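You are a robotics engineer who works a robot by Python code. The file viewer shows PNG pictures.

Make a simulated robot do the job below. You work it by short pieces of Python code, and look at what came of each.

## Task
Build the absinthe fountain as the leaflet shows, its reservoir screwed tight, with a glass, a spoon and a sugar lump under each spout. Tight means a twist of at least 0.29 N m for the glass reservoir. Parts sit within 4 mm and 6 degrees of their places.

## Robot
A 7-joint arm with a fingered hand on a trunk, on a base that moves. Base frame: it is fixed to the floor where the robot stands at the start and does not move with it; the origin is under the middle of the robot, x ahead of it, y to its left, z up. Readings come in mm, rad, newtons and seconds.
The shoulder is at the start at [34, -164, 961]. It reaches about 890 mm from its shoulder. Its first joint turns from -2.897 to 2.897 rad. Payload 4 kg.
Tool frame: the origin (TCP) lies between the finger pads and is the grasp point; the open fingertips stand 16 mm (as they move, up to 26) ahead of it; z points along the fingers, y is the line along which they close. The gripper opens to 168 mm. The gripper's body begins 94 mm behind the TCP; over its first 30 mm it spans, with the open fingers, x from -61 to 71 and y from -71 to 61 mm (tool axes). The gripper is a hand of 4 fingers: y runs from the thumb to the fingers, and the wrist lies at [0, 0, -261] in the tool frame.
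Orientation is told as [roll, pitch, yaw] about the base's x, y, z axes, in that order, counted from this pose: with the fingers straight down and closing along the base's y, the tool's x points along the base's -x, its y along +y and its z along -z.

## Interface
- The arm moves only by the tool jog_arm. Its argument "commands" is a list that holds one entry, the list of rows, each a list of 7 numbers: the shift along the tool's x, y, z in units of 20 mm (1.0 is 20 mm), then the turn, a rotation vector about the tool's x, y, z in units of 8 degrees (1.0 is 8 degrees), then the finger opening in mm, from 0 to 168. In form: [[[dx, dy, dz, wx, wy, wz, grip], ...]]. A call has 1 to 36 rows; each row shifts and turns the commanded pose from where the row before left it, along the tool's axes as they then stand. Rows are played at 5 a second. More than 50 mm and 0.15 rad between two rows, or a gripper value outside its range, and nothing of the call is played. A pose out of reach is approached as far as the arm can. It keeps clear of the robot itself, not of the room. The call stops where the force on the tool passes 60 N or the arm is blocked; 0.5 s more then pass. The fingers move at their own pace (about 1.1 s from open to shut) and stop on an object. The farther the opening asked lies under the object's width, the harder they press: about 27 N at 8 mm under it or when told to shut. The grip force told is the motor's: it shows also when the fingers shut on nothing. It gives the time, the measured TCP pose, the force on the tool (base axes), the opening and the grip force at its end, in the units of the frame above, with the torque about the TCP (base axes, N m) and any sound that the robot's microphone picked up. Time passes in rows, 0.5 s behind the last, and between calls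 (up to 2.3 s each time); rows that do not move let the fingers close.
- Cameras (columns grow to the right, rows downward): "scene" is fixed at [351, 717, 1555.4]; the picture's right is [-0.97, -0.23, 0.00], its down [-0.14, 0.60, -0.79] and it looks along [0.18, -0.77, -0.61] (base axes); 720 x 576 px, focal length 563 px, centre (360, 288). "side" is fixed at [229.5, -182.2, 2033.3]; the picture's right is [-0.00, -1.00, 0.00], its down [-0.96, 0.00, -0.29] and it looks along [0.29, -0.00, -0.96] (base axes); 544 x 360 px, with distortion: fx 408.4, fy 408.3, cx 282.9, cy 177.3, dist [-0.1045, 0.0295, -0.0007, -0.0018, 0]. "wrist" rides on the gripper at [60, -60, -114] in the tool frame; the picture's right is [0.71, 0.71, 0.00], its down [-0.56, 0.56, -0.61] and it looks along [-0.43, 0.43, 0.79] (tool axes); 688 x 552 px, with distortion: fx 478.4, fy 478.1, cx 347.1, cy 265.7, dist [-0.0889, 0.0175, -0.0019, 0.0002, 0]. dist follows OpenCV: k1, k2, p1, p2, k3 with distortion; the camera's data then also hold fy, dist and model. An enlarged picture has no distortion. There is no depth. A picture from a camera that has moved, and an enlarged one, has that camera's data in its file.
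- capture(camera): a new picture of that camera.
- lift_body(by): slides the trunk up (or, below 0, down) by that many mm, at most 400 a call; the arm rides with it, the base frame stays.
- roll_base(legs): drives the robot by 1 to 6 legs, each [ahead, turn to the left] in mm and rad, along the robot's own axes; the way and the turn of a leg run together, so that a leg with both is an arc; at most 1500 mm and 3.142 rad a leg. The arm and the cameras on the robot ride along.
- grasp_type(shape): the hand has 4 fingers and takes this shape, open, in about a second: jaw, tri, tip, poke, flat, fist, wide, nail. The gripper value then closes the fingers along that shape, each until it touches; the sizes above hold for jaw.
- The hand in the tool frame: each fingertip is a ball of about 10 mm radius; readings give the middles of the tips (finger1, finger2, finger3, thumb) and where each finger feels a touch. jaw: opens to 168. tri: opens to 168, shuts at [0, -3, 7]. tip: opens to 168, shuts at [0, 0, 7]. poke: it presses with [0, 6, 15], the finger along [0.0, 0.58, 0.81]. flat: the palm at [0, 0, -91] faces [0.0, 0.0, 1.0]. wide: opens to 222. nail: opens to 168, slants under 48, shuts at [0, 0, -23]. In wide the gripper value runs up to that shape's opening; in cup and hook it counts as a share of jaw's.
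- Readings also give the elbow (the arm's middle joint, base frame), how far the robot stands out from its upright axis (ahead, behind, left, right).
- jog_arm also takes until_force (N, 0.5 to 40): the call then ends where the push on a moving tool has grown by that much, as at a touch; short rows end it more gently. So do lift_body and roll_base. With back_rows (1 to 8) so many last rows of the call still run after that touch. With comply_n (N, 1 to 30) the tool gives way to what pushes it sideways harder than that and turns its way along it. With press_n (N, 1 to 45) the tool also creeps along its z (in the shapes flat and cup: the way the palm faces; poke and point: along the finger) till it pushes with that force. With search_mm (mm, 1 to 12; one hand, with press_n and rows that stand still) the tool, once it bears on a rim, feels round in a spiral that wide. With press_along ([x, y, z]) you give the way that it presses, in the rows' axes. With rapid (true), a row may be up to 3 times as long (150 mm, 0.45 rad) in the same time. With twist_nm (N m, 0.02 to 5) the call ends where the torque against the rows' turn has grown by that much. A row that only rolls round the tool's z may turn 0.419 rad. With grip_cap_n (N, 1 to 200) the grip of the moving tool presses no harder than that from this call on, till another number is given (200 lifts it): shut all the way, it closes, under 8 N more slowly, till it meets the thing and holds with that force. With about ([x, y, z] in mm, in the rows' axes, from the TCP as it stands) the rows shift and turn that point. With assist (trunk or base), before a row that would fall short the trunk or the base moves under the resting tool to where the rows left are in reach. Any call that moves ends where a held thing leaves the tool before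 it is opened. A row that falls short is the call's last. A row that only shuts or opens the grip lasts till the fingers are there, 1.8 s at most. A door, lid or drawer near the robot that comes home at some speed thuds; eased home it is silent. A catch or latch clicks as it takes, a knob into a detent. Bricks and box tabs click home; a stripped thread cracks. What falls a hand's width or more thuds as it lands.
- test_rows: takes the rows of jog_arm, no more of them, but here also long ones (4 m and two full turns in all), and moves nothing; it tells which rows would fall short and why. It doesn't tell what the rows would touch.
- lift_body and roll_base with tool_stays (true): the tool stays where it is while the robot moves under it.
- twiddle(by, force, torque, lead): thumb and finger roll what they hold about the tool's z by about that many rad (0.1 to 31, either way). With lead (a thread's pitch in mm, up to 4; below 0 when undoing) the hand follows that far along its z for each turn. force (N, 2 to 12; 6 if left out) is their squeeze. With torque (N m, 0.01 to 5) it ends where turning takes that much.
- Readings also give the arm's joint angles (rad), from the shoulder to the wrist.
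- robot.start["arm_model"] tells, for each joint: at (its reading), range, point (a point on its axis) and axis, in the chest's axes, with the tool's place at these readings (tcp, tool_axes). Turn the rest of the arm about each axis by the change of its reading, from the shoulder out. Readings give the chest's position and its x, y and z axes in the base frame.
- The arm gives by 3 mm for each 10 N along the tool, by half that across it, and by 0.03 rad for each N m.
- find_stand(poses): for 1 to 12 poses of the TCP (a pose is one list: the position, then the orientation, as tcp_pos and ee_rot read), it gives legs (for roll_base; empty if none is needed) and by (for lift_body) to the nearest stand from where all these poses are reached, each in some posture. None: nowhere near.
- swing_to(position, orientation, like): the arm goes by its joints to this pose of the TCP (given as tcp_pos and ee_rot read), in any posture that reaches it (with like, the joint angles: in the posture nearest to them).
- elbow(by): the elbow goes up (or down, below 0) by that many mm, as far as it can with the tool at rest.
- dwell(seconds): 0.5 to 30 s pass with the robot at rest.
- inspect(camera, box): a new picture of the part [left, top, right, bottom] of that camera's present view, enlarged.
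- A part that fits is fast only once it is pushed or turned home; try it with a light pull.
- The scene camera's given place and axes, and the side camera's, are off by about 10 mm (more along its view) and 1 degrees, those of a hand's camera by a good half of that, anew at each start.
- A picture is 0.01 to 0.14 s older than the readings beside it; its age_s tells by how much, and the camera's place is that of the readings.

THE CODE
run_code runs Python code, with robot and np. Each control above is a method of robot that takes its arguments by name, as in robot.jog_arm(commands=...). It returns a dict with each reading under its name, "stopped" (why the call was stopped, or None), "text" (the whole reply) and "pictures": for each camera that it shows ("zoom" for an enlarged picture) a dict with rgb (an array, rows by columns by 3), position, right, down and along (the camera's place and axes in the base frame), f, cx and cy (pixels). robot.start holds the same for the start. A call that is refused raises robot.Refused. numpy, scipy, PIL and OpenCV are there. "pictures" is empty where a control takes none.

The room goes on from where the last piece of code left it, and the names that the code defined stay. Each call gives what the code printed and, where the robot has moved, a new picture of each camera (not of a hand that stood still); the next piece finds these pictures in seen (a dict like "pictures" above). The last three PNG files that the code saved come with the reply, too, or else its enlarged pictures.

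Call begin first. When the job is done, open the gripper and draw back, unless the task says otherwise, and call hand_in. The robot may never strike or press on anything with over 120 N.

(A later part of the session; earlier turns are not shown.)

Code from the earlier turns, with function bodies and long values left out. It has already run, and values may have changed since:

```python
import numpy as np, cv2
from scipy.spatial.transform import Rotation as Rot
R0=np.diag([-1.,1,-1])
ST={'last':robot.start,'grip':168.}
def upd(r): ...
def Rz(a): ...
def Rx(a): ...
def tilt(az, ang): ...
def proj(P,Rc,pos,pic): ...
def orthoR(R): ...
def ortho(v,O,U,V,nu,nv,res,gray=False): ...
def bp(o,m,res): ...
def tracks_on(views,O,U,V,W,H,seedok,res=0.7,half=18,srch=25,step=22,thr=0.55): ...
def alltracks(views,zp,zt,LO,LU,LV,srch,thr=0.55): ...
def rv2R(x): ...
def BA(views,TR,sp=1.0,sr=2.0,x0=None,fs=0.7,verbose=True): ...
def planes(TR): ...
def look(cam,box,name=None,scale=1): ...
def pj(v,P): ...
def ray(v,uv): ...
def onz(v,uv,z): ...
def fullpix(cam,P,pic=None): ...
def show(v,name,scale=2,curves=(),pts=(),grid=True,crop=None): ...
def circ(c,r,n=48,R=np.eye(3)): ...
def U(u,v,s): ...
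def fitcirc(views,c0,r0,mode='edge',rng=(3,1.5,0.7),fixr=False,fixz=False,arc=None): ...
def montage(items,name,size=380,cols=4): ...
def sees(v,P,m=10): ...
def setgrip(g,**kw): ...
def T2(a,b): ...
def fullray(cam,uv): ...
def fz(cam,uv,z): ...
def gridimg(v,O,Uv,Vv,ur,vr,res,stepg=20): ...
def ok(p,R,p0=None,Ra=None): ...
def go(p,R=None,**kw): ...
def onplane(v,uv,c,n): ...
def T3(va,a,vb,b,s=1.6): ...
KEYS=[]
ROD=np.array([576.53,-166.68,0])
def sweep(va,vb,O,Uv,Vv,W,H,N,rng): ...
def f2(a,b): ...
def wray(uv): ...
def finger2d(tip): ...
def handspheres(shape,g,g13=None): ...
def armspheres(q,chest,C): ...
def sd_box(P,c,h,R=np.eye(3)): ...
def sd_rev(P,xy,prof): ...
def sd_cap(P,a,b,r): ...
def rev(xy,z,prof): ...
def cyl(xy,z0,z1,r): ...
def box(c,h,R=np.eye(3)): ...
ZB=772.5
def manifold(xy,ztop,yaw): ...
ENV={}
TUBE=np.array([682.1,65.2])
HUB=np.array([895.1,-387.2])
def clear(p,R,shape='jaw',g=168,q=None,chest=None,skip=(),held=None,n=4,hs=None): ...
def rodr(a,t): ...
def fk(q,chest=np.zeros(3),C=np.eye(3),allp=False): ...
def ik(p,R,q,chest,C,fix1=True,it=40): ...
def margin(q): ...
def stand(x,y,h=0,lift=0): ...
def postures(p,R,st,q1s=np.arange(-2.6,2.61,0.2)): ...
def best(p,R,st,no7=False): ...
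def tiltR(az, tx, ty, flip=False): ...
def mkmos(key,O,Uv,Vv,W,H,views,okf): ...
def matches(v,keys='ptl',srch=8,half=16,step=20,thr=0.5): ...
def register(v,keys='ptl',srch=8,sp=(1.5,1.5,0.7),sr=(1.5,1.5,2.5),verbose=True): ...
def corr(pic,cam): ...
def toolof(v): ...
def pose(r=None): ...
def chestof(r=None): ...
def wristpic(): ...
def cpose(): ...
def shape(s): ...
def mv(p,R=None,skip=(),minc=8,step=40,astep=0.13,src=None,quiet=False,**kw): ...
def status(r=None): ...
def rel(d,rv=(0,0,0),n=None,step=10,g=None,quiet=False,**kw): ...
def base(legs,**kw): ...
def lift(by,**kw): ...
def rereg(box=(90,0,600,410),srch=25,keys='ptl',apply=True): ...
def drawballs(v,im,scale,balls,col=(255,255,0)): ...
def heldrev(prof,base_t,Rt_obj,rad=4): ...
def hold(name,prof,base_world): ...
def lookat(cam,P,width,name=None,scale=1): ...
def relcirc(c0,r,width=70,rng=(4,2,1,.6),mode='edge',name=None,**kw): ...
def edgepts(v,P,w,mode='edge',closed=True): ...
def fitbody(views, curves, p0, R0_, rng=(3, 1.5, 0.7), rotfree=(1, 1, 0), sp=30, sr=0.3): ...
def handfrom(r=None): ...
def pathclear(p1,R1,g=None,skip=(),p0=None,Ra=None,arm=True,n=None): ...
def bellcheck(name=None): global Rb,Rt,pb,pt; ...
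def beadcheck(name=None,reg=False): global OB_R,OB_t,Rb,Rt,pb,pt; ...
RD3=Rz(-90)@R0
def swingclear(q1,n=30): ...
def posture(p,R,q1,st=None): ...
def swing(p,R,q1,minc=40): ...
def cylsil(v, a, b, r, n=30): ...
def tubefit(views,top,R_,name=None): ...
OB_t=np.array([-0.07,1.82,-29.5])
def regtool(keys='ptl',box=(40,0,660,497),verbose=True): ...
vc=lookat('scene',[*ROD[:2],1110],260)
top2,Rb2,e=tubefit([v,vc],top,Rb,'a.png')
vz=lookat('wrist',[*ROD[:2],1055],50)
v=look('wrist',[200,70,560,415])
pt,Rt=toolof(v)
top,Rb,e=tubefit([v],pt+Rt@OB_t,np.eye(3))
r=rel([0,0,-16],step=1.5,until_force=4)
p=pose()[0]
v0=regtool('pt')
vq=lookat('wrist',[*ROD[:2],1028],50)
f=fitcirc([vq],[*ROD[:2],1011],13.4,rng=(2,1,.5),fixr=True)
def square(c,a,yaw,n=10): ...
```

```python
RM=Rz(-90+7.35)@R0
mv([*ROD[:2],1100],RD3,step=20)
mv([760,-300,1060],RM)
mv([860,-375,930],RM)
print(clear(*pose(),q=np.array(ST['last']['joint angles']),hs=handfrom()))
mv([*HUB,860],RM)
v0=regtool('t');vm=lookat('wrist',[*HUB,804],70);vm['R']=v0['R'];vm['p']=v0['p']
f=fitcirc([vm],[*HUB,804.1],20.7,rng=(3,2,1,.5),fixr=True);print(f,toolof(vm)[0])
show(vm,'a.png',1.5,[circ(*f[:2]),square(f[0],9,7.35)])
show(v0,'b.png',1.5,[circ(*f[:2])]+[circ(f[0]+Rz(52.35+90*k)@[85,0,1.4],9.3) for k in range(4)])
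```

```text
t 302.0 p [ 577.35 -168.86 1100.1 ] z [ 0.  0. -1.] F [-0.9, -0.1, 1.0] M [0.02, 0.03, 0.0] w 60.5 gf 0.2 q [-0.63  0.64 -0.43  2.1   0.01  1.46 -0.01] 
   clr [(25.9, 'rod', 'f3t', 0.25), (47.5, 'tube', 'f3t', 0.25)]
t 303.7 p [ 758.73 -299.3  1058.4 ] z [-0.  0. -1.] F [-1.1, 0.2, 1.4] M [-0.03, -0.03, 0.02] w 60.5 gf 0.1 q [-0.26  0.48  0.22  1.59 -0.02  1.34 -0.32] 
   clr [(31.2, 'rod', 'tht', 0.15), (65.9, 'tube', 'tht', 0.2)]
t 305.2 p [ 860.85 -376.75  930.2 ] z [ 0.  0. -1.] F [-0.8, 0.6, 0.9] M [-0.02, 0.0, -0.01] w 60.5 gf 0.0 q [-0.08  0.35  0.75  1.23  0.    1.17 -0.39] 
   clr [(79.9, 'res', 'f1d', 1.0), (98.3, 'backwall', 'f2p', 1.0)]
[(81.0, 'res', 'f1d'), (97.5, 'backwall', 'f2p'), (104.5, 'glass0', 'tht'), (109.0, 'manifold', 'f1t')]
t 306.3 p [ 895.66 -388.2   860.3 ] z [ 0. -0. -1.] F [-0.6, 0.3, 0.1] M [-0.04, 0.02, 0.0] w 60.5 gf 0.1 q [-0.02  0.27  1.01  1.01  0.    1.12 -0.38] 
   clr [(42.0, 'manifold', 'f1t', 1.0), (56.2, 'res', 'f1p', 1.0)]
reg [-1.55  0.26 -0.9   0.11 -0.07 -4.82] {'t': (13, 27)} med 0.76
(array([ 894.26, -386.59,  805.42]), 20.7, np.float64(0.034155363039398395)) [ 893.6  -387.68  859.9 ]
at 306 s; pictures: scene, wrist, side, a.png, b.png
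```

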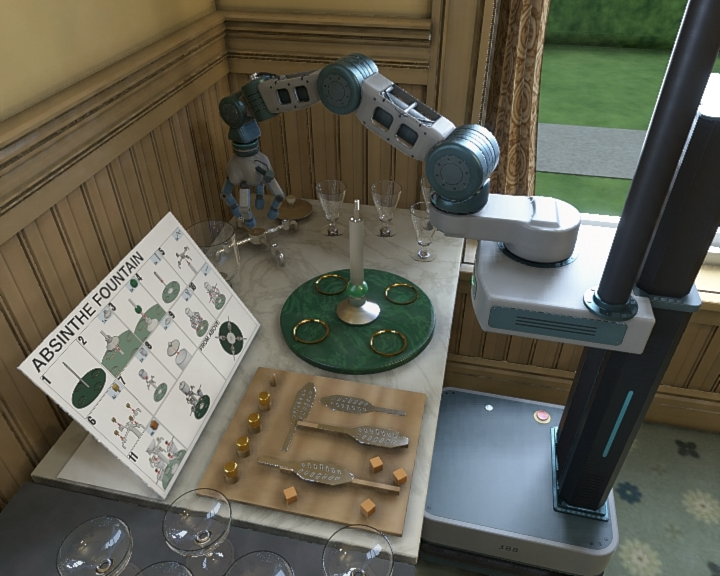

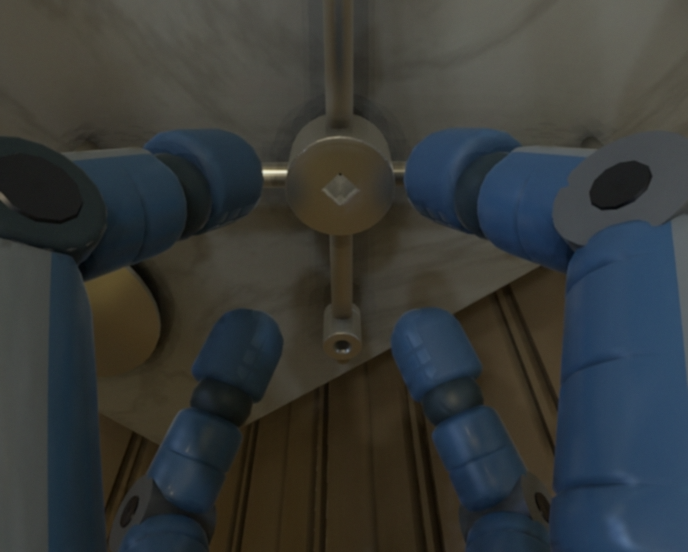

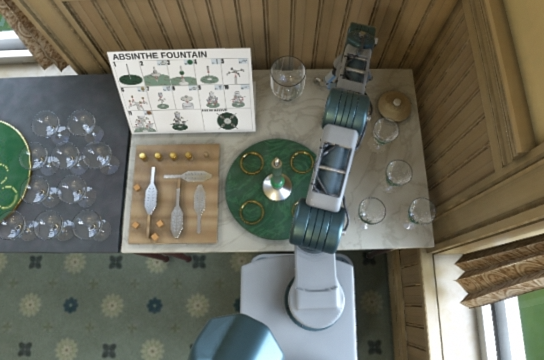

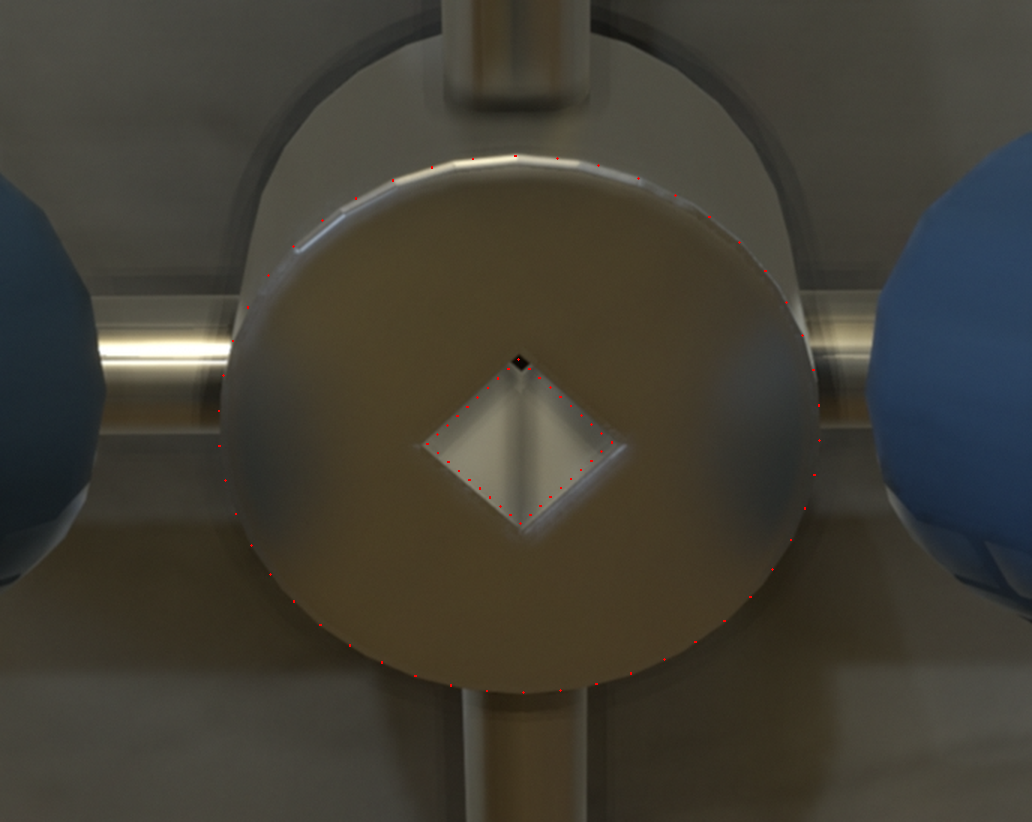

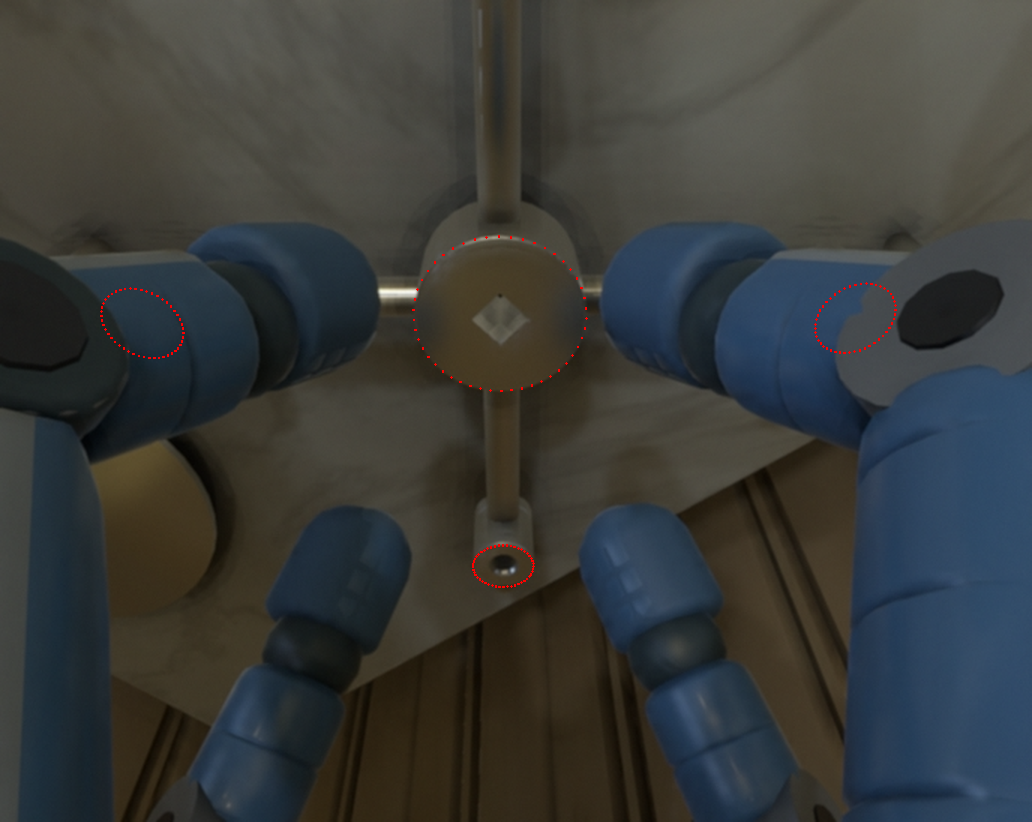

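```python
pt,Rt=toolof(vm);c=f[0]
rel([c[0]-pt[0],c[1]-pt[1],-20],step=10,quiet=True)
r=rel([0,0,(804.6-5.5)-(pt[2]-20)],step=6,until_force=3)
c,pt,Rt,e,v=relcirc([*HUB,804.5],20.7,rng=(3,2,1,.6));print(c,pt,e)
d=c-pt;d[2]=0
if np.linalg.norm(d)>0.6 and e<0.1: rel(d,n=1,quiet=True)
setgrip(0,grip_cap_n=18);status()
r=rel([0,0,20],step=4);upd(robot.dwell(seconds=0.6));status()
VALV=[Rz(45+90*k)@[85,0,1.4] for k in range(4)]
def seg(a,b,n=15): return np.linspace(np.array(a,float),np.array(b,float),n)
SQ=4.75
C_MAN=[(circ([0,0,0],20.7,80),'edge',True)]+[(seg(Rz(90*k)@[SQ,-SQ+1,0],Rz(90*k)@[SQ,SQ-1,0]),'edge',False) for k in range(4)]+[(circ(c_,9.3,30),'edge',True) for c_ in VALV]
v=look('wrist',[150,120,540,432]);pt,Rt=toolof(v)
pb,Rb,e=fitbody([v],C_MAN,pt+Rt@[0,0,-5.5],Rz(7.35),rng=(2,1,.5),rotfree=(1,1,1),sr=0.03);print(pb,np.degrees(Rot.from_matrix(Rb).as_rotvec()),e,Rt.T@(pb-pt))
show(v,'a.png',1.5,[pb+c_[0]@Rb.T for c_ in C_MAN])
```

```text
t 309.3 p [ 894.96 -385.7   800.7 ] z [ 0. -0. -1.] F [-0.3, 1.0, -0.8] M [-0.01, 0.02, 0.0] w 60.5 gf 0.1 q [-0.01  0.26  1.13  1.    0.    1.01 -0.38] 
[ 895.42 -387.2   805.49] [ 894.29 -386.87  801.21] 0.038147274546809516
t 311.2 p [ 895.46 -386.6   800.1 ] z [ 0. -0. -1.] F [-0.01, -0.15, 0.05] M [-0.02, -0.02, -0.01] w 37.3 gf 12.5 q [-0.01  0.26  1.13  0.99  0.    1.02 -0.37] 
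    touch : [[19.5, 1.3, 5.6], [-0.5, 22.2, 6.0], [-21.7, 1.8, 6.1], [-1.3, -19.4, 6.0]]
t 312.6 p [ 896.96 -385.7   821.3 ] z [ 0. -0. -1.] F [-0.4, 0.5, -2.6] M [0.01, -0.01, -0.03] w 36.9 gf 17.8 q [-0.01  0.26  1.09  1.    0.    1.05 -0.37] 
    touch : [[20.3, 1.0, 6.2], [-0.3, 21.4, 6.1], [-22.1, 1.1, 6.4], [-1.0, -20.3, 5.7]]
t 313.2 p [ 897.06 -385.7   821.  ] z [ 0. -0. -1.] F [0.04, -0.38, -2.23] M [0.01, 0.02, 0.0] w 36.9 gf 17.9 q [-0.01  0.26  1.09  1.    0.    1.05 -0.37] 
    touch : [[20.2, 0.1, 6.3], [-1.0, 21.6, 6.1], [-21.4, 0.9, 6.5], [-1.3, -19.4, 5.9]]
[ 896.53 -387.65  824.86] [ 0.81 -0.09  7.42] 0.06316052201554481 [-0.69  0.46 -5.02]
at 313 s; pictures: scene, wrist, side, a.png
```

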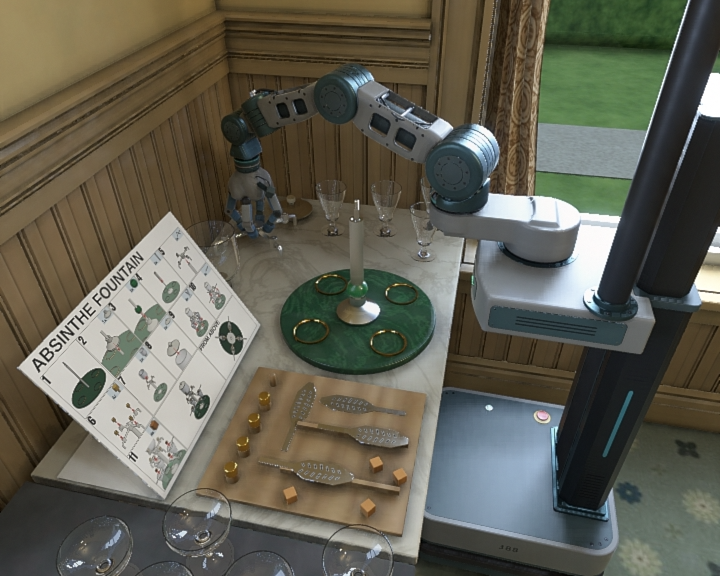

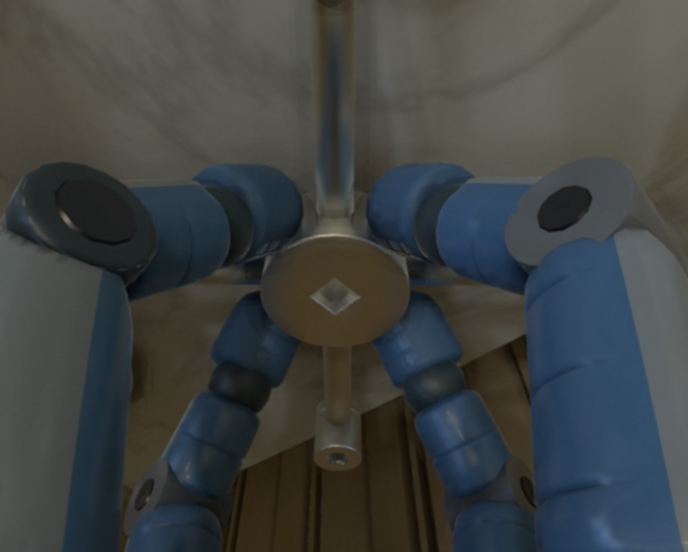

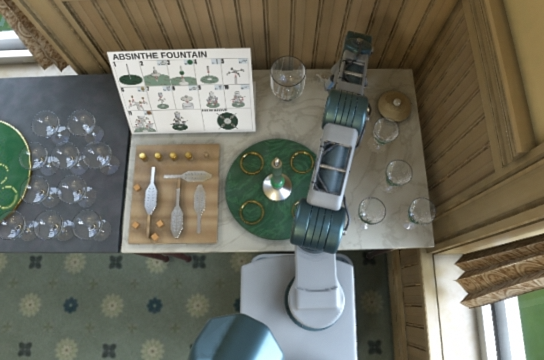

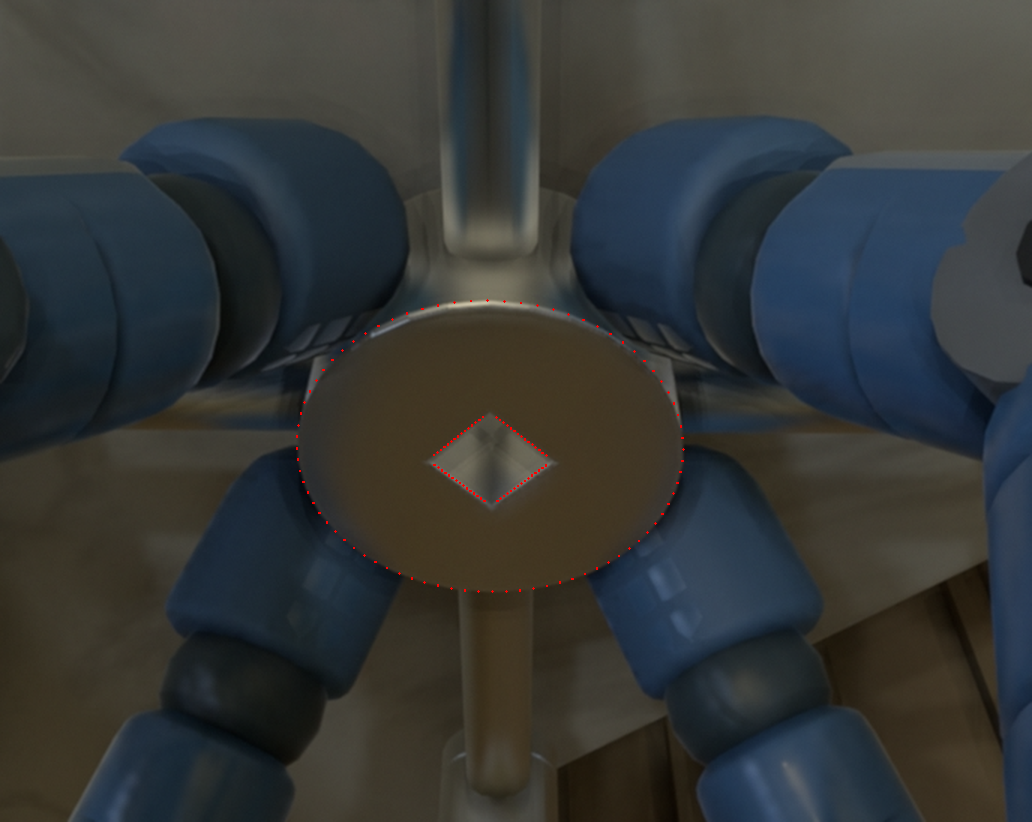

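```python
OB_t=Rt.T@(pb-pt);OB_R=Rt.T@Rz(7.42)
pts=[[*P,4] for P in circ([0,0,-21],17,12)]
for k in range(4):
    u=Rz(45+90*k)@[1,0,0]
    pts+=[[*(u*r_+[0,0,-12]),5.5] for r_ in range(25,112,9)]+[[*(u*115+[0,0,z]),4.5] for z in(-20,-29,-37.5)]+[[*(u*85+[0,0,z]),9.5] for z in(-6,-14)]
pts=np.array(pts,float);ST['held']=np.c_[OB_t+pts[:,:3]@OB_R.T,pts[:,3]];ENV.pop('manifold')
mv([880,-385,950],RM,step=25)
RM2=Rz(1.22)@OB_R.T;print(RM2[:,2])
RM2=Rz(1.22-7.42)@RM
mv([740,-290,1105],RM2,step=30)
mv([*ROD[:2],1105],RM2,step=25,minc=5)
mv(np.array([*ROD[:2],1084])-RM2@OB_t,RM2,step=10,minc=4)
def mancheck(name='a.png'):
    global pb,Rb,pt,Rt,v0
    v0=regtool('pt');v=look('wrist',[170,200,510,472]);v['R']=v0['R'];v['p']=v0['p'];pt,Rt=toolof(v)
    pb,Rb,e=fitbody([v],C_MAN,pt+Rt@OB_t,Rt@OB_R,rng=(1.5,1,.5),rotfree=(1,1,1),sr=0.03);print('wrist',pb,np.degrees(Rot.from_matrix(Rb).as_rotvec()),e,Rt.T@(pb-pt))
    vc=lookat('scene',pb-[0,0,15],260);vs=lookat('side',pb-[0,0,15],260)
    p2,R2,e=fitbody([v,vc,vs],C_MAN,pb,Rb,rng=(1.5,1,.5),rotfree=(1,1,1),sr=0.03);print('all',p2,np.degrees(Rot.from_matrix(R2).as_rotvec()),e)
    cv_=[pb+c_[0]@Rb.T for c_ in C_MAN]+[circ(pb+Rb@[0,0,-25],21),circ([*ROD[:2],1052],3),circ([*ROD[:2],1011.5],13.4)]
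    show(vc,name,1.5,cv_);show(v,'b.png',1.2,cv_)
mancheck()
```

```text
t 314.9 p [ 880.36 -384.62  948.9 ] z [ 0. -0. -1.] F [0.0, -0.3, -2.0] M [0.01, -0.01, -0.01] w 36.9 gf 18.0 q [-0.06  0.33  0.81  1.05  0.    1.28 -0.4 ] 
    touch : [[19.8, 1.2, 5.8], [-0.8, 21.7, 5.3], [-21.2, 1.9, 7.3], [-1.4, -20.0, 6.4]]
   clr [(33.7, 'table', 'held', 0.09), (40.9, 'res', 'held', 1.0)]
[ 0. -0. -1.]
t 317.0 p [ 739.62 -290.93 1106.6 ] z [ 0. -0. -1.] F [0.2, 0.4, -1.9] M [0.0, 0.03, -0.03] w 37.1 gf 18.5 q [-0.28  0.48  0.12  1.55 -0.01  1.47 -0.21] 
    touch : [[18.8, 1.2, 5.6], [-0.9, 22.0, 6.1], [-22.7, 1.1, 6.6], [-1.4, -19.2, 6.1]]
   clr [(34.4, 'res', 'held', 0.1), (46.7, 'glass0', 'held', 0.05)]
t 319.5 p [ 575.94 -165.66 1104.3 ] z [-0.  0. -1.] F [0.3, -0.1, -2.5] M [0.02, -0.01, 0.02] w 37.4 gf 17.5 q [-0.62  0.62 -0.43  2.1  -0.02  1.48  0.  ] 
    touch : [[19.6, 1.2, 6.3], [-1.4, 22.3, 6.3], [-22.2, 1.7, 6.1], [-0.7, -19.8, 6.2]]
   clr [(18.8, 'rod', 'held', 0.44), (57.9, 'tube', 'held', 0.44)]
t 320.5 p [ 575.64 -166.56 1077.7 ] z [-0.  0. -1.] F [0.1, -0.5, -1.9] M [0.01, 0.0, 0.0] w 37.5 gf 18.1 q [-0.62  0.62 -0.43  2.19 -0.01  1.39 -0.01] 
    touch : [[20.1, 0.8, 6.3], [-1.2, 22.6, 5.9], [-21.2, 1.2, 5.4], [-0.9, -20.6, 6.1]]
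   clr [(13.0, 'rod', 'held', 1.0), (48.1, 'tube', 'held', 1.0)]
reg [ 1.21  1.05 -0.98  0.09 -0.84 -1.11] {'p': (45, 58), 't': (49, 74)} med 0.36
wrist [ 575.57 -167.   1083.65] [1.41 0.08 1.1 ] 0.03041570549680539 [-0.54  0.33 -5.55]
all [ 576.22 -167.86 1082.48] [ 1.2  -0.23  1.23] 0.174349419099515
at 321 s; pictures: scene, wrist, side, a.png, b.png
```

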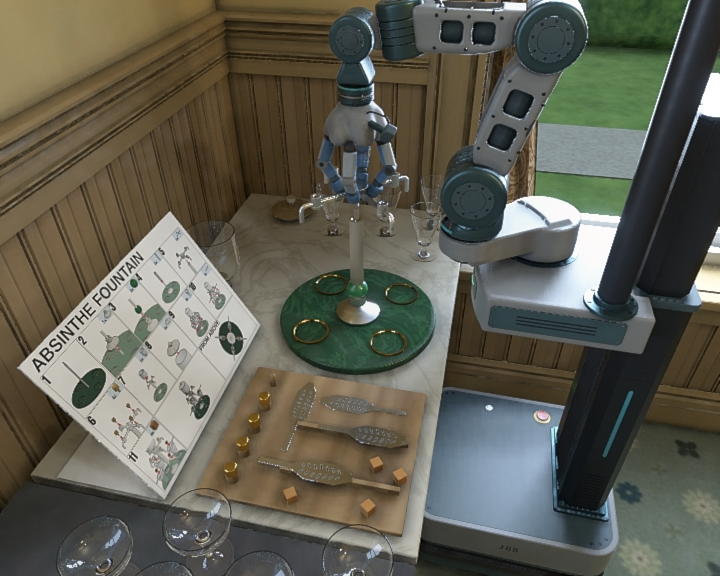

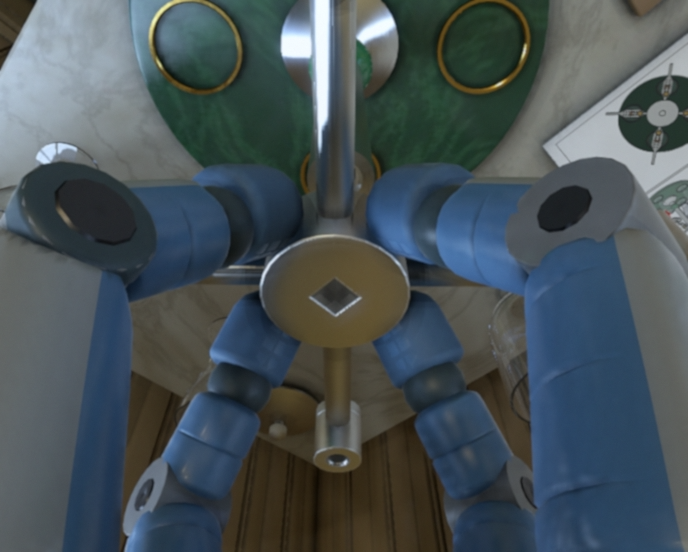

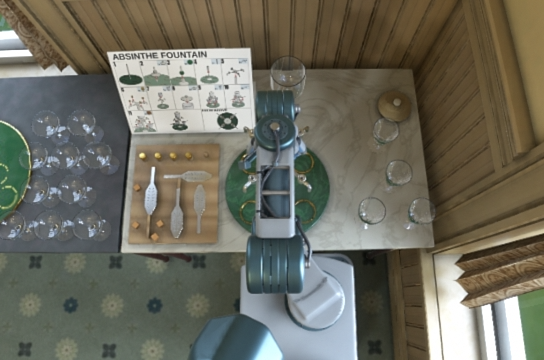

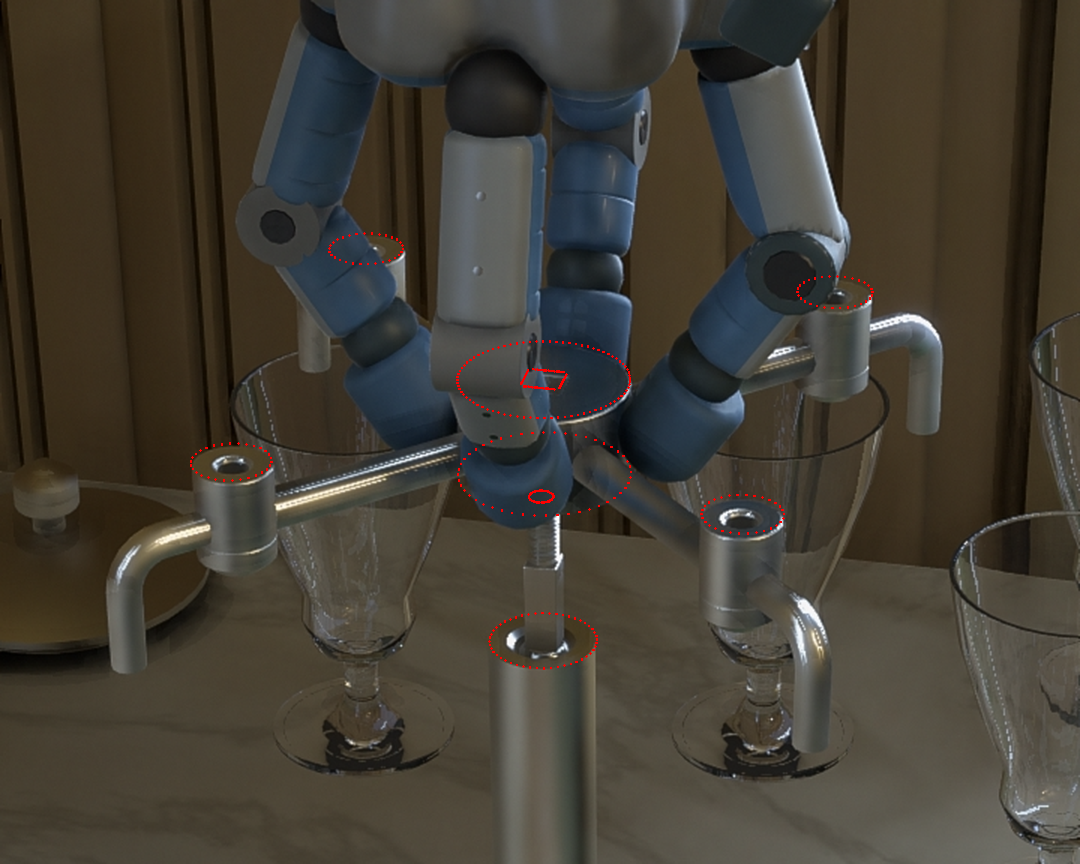

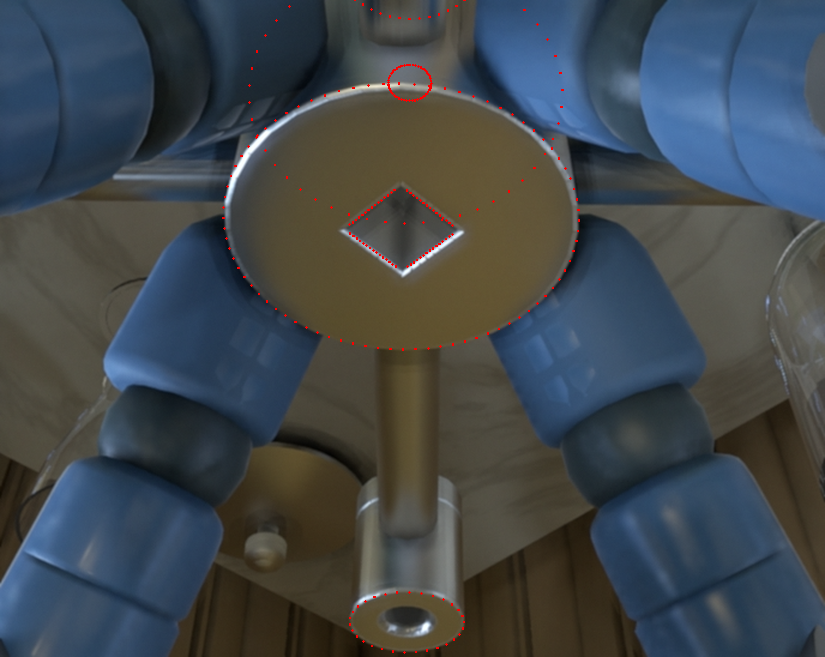

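```python
rel([0.7,0.4,-2],rv=np.radians([-1.3,0,0]),n=2,quiet=True)
r=rel([0,0,-50],step=2,until_force=4)
mancheck()
```

```text
t 324.7 p [ 576.44 -165.76 1054.2 ] z [-0.01 -0.03 -1.  ] F [-0.2, 2.0, -0.8] M [0.06, 0.02, 0.02] w 36.9 gf 18.4 q [-0.64  0.59 -0.4   2.25  0.09  1.3  -0.04] STOP: stopped in row 14: the force on the tool changed by as much as was asked; the commanded pose now lies on the row's line, as far along as the tool got
    touch : [[19.3, 1.7, 5.9], [-1.5, 22.0, 5.5], [-21.8, 1.6, 5.8], [-1.7, -20.0, 6.3]]
    stopped in row 14 : the force on the tool changed by as much as was asked; the commanded pose now lies on the row's line, as far along as the tool got
reg [-0.46 -0.06 -0.79 -0.8  -1.74  0.07] {'p': (45, 59), 't': (48, 70)} med 0.28
wrist [ 576.36 -166.85 1059.23] [ 0.12 -0.14  0.68] 0.04258192873215511 [-0.49  0.26 -5.5 ]
all [ 577.05 -167.51 1058.12] [-0.1  -0.37  0.69] 0.17028185320541717
at 325 s; pictures: scene, wrist, side, a.png, b.png
```

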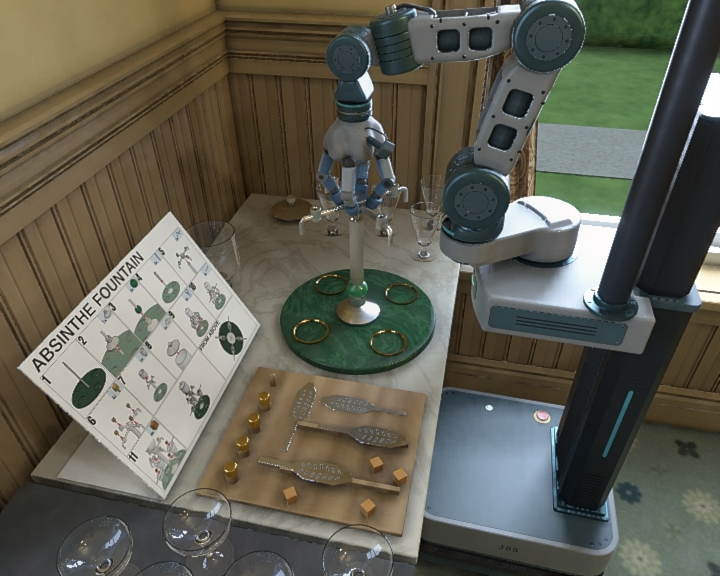

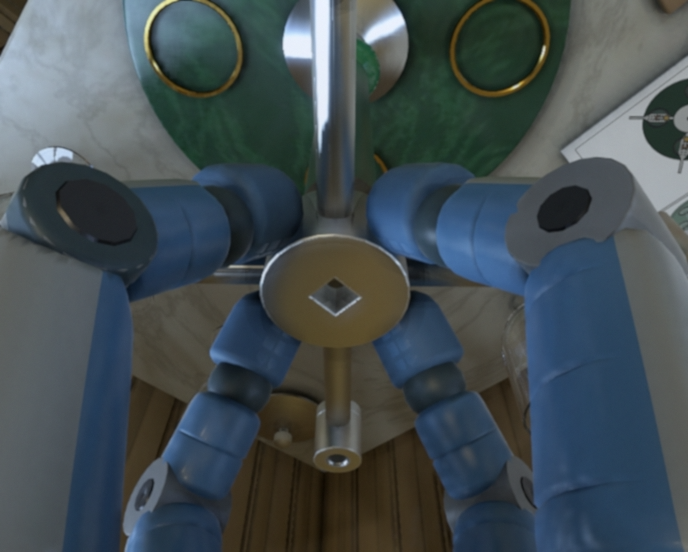

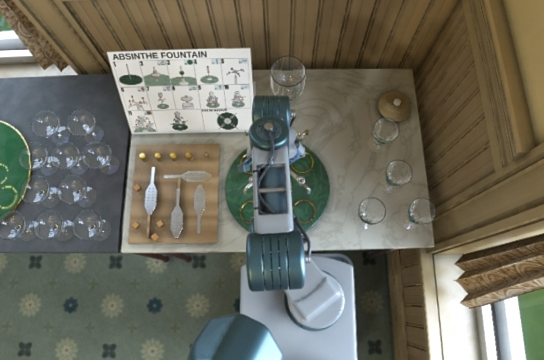

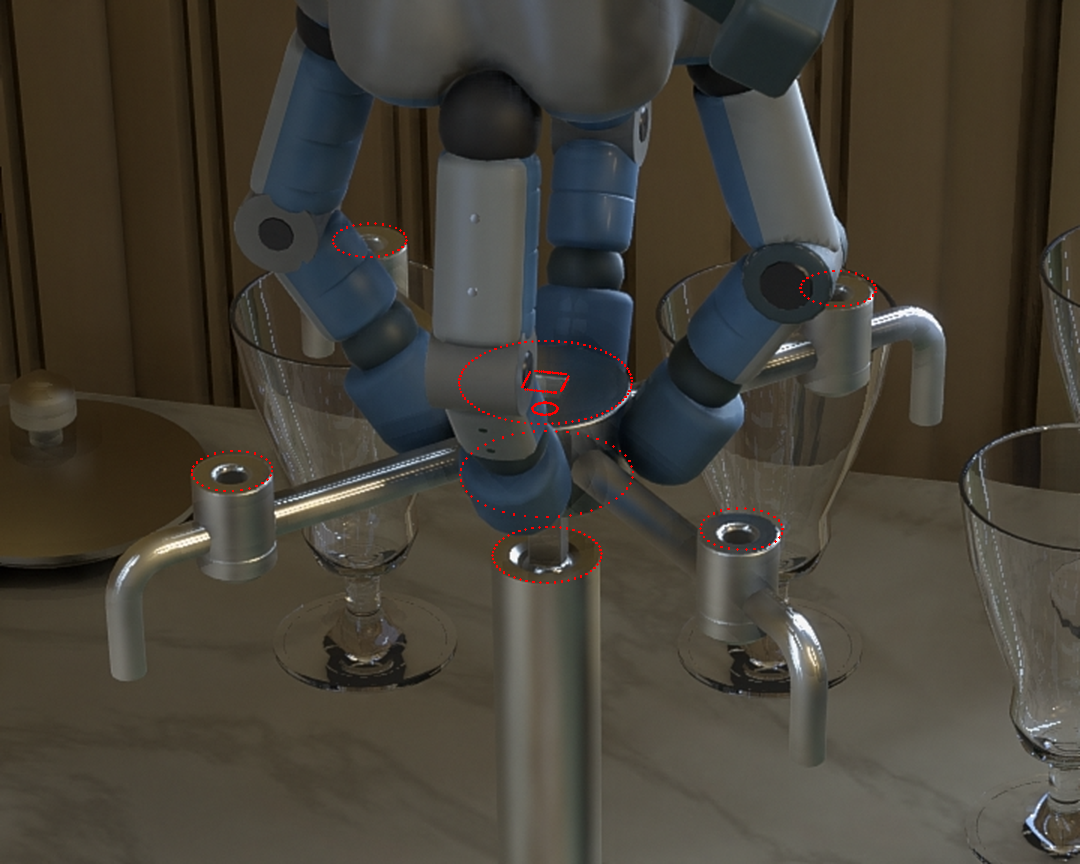

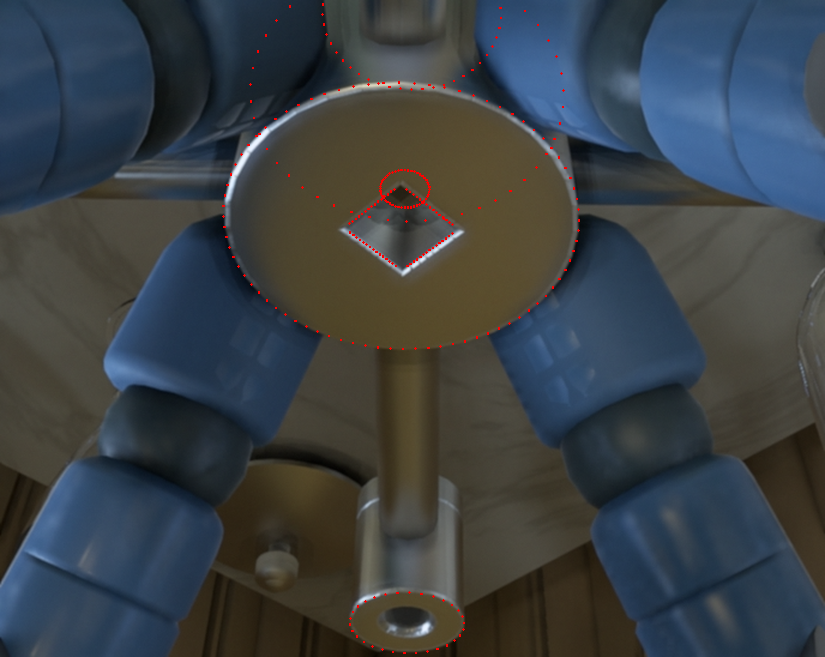

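```python
rel([0,0.7,0.8],rv=np.radians([0,0,0.5]),n=1,quiet=True);upd(robot.dwell(seconds=0.6));status()
r=rel([0,0,-27],step=1.2,until_force=4)
```

```text
t 326.1 p [ 576.54 -165.66 1054.4 ] z [-0.   -0.02 -1.  ] F [0.19, 0.5, -2.26] M [0.04, 0.0, 0.02] w 36.9 gf 17.8 q [-0.64  0.58 -0.4   2.25  0.09  1.3  -0.04] 
    touch : [[19.9, 0.8, 5.8], [-1.0, 22.9, 5.8], [-22.0, 1.4, 5.6], [-1.3, -20.4, 6.5]]
t 330.6 p [ 576.64 -165.46 1031.4 ] z [-0.   -0.02 -1.  ] F [-0.4, 2.4, -3.0] M [0.07, -0.01, 0.02] w 37.3 gf 18.4 q [-0.64  0.59 -0.39  2.32  0.07  1.22 -0.03] STOP: stopped in row 20: the force on the tool changed by as much as was asked; the commanded pose now lies on the row's line, as far along as the tool got
    touch : [[19.3, 0.0, 6.0], [-0.4, 22.0, 6.0], [-22.1, 1.5, 5.7], [-1.6, -18.3, 6.1]]
    stopped in row 20 : the force on the tool changed by as much as was asked; the commanded pose now lies on the row's line, as far along as the tool got
at 331 s; pictures: scene, wrist, side
```

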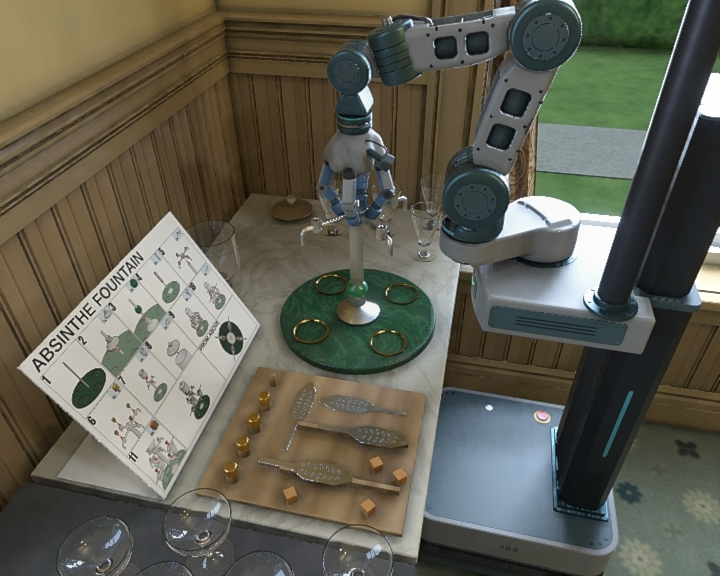

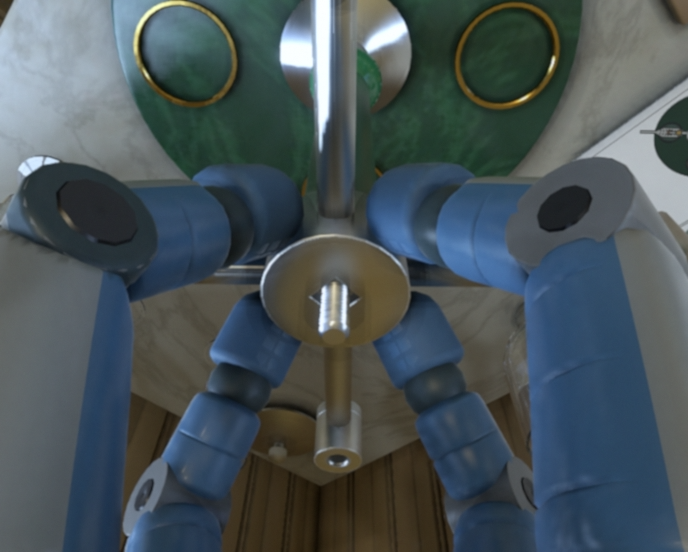

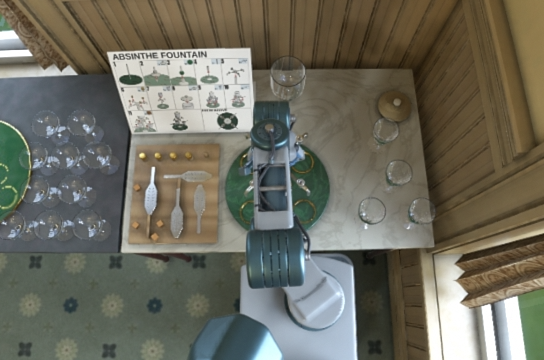

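```python
setgrip(60);ST['held']=None;ENV['manifold']=manifold(ROD,1036.2,46.22)
p=pose()[0];mv([p[0],p[1],1080],pose()[1],step=15,minc=3)
mv([*ROD[:2],1130],RD3,step=20)
setgrip(150)
v0=regtool('pt');v=look('wrist',[60,0,620,450]);v['R']=v0['R'];v['p']=v0['p']
vc=lookat('scene',[*ROD[:2],1025],260)
pm,Rm,e=fitbody([v,vc],C_MAN,[*ROD[:2],1036.2],Rz(1.22),rng=(1.5,1,.5),rotfree=(1,1,1),sr=0.03);print(pm,np.degrees(Rot.from_matrix(Rm).as_rotvec()),e)
cv_=[pm+c_[0]@Rm.T for c_ in C_MAN];show(v,'a.png',1.5,cv_);show(vc,'b.png',1.5,cv_+[circ([*ROD[:2],1011.3],13.4)])
```

```text
t 333.1 p [ 576.74 -165.16 1082.4 ] z [-0.   -0.02 -1.  ] F [0.9, 0.2, 0.4] M [-0.04, -0.03, 0.01] w 59.7 gf 0.1 q [-0.63  0.56 -0.42  2.17  0.13  1.4  -0.07] 
   clr [(7.4, 'manifold', 'f1t', 0.2), (22.9, 'rod', 'f1t', 0.2)]
t 334.0 p [ 576.64 -167.76 1128.7 ] z [ 0. -0. -1.] F [-0.1, 0.4, 0.8] M [-0.01, 0.0, -0.02] w 59.7 gf 0.2 q [-0.61  0.56 -0.43  2.01  0.11  1.56 -0.06] 
   clr [(39.6, 'rod', 'f1t', 0.25), (43.8, 'manifold', 'f1t', 0.25)]
reg [ 0.34  0.42 -0.57  1.29 -0.69 -2.33] {'p': (35, 49), 't': (154, 243)} med 0.39
[ 577.49 -167.29 1035.96] [-0.02  0.06  1.17] 0.20588253412925692
at 335 s; pictures: scene, wrist, side, a.png, b.png
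```

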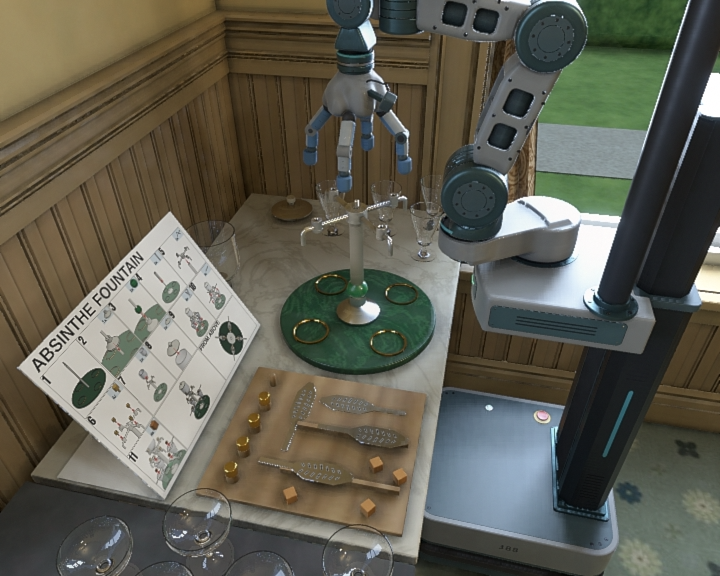

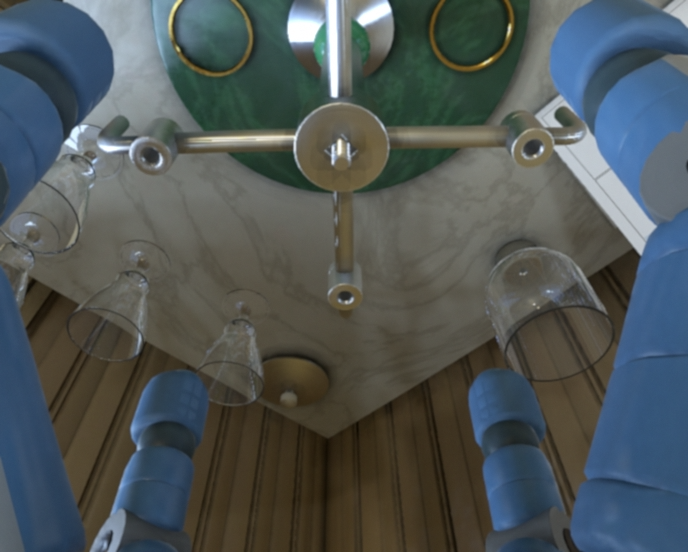

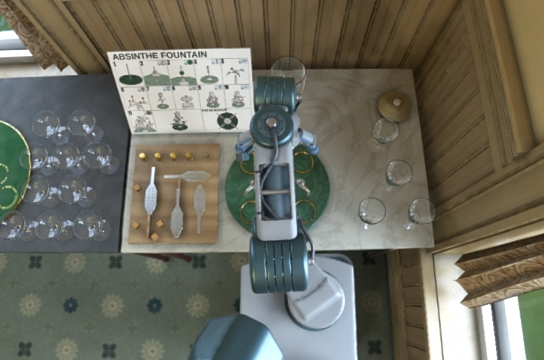

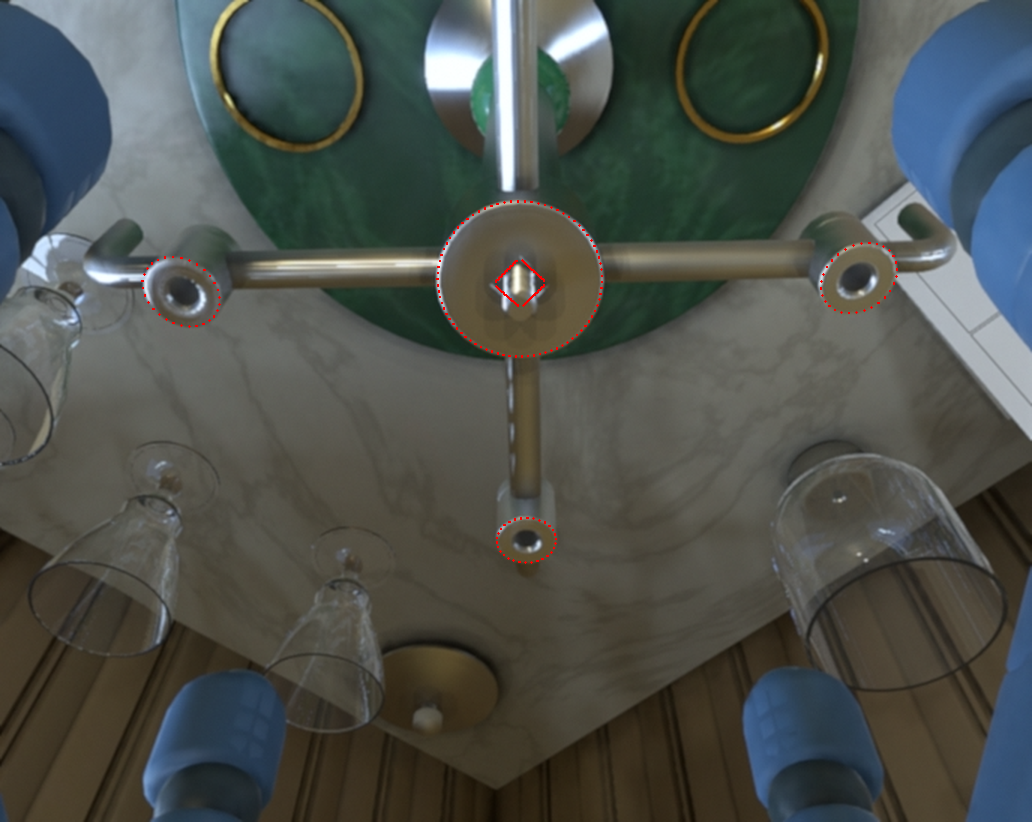

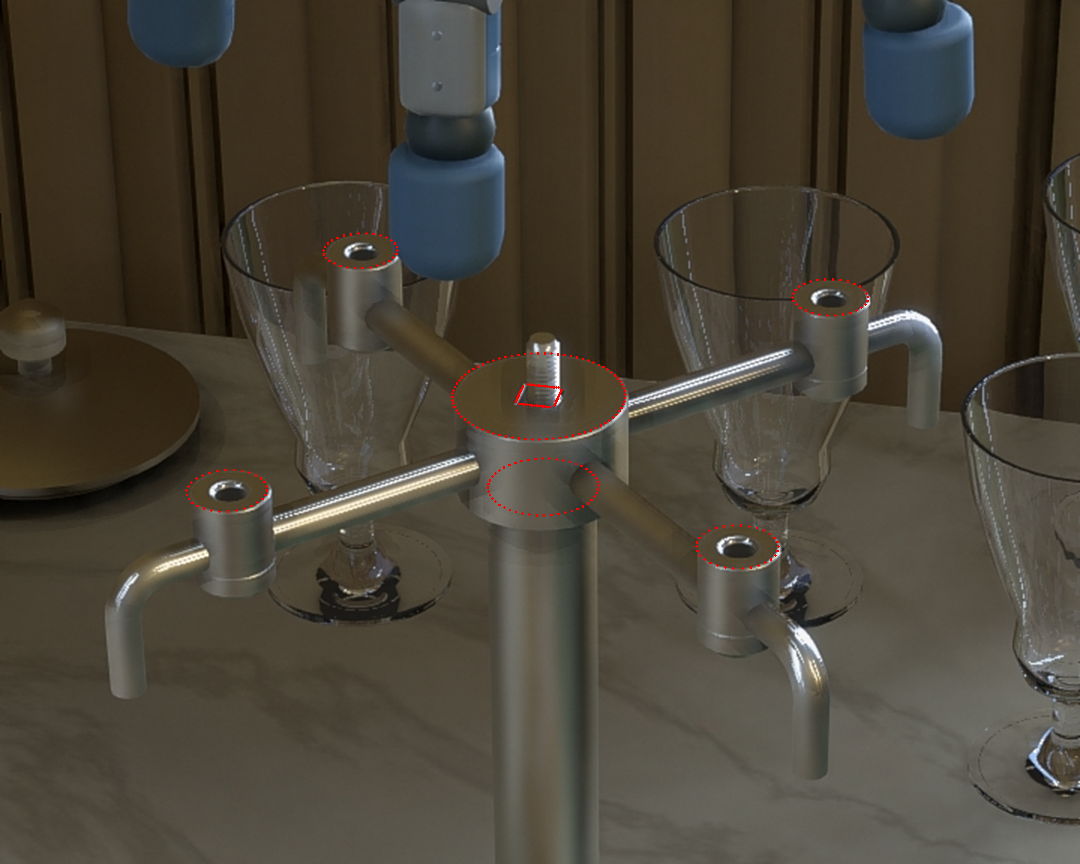

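```python
def spoonbox(c,az,z):
    R=Rz(az);c=np.array([c[0],c[1],z-1.3]);f1=box(c,[50,18,1.3],R);f2=box(c+R[:,0]*77.5,[27.5,5,1.3],R);return lambda P:np.minimum(f1(P),f2(P))
ENV['spA']=spoonbox((612.3,97.2),90.8,775.7);ENV['spB']=spoonbox((534,82),181,775.7);ENV['spC']=spoonbox((462,147.5),1,787);ENV['spD']=spoonbox((534,235),0.6,787)
ENV['peg']=cyl(TUBE,ZB,805,6.5)
setgrip(38)
RK=Rz(-135+1.2)@R0
mv([600,60,1120],Rz(-110)@R0)
mv([655,240,950],RK)
mv([*KEYS[0][:2],850],RK)
v=lookat('wrist',KEYS[0],60);pt,Rt=toolof(v)
f=fitcirc([v],KEYS[0],9.6,rng=(2.5,1.5,.8),fixz=True);print(f,pt);show(v,'a.png',1.4,[circ(*f[:2]),circ(f[0]-[0,0,16],10)])
```

```text
t 339.5 p [ 600.82   59.57 1121.3 ] z [ 0.  0. -1.] F [0.9, -0.1, -0.1] M [0.0, 0.02, -0.03] w 38.3 gf 0.1 q [-0.99  0.4   0.04  1.59  0.02  1.51  0.93] 
   clr [(59.1, 'rod', 'f3t', 0.15), (72.5, 'manifold', 'f2t', 0.3)]
t 341.4 p [654.56 241.85 949.  ] z [-0. -0. -1.] F [0.9, 1.0, -0.1] M [-0.03, 0.01, -0.04] w 38.3 gf 0.1 q [-1.05  0.24  0.81  1.05 -0.    1.28  1.58] 
   clr [(81.2, 'coupes', 'f1t', 1.0), (117.7, 'manifold', 'link1', 0.05)]
t 342.5 p [672.02 267.88 850.9 ] z [ 0.  0. -1.] F [-0.7, -0.6, -0.2] M [-0.04, 0.02, 0.0] w 38.3 gf 0.1 q [-1.    0.17  1.11  0.86 -0.    1.18  1.6 ] 
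   clr [(20.2, 'coupes', 'f1p', 1.0), (33.0, 'key0', 'tht', 1.0)]
(array([674.12, 269.2 , 803.29]), np.float64(8.833795815053753), np.float64(0.18636521504868397)) [670.46 265.94 850.92]
at 343 s; pictures: scene, wrist, side, a.png
```

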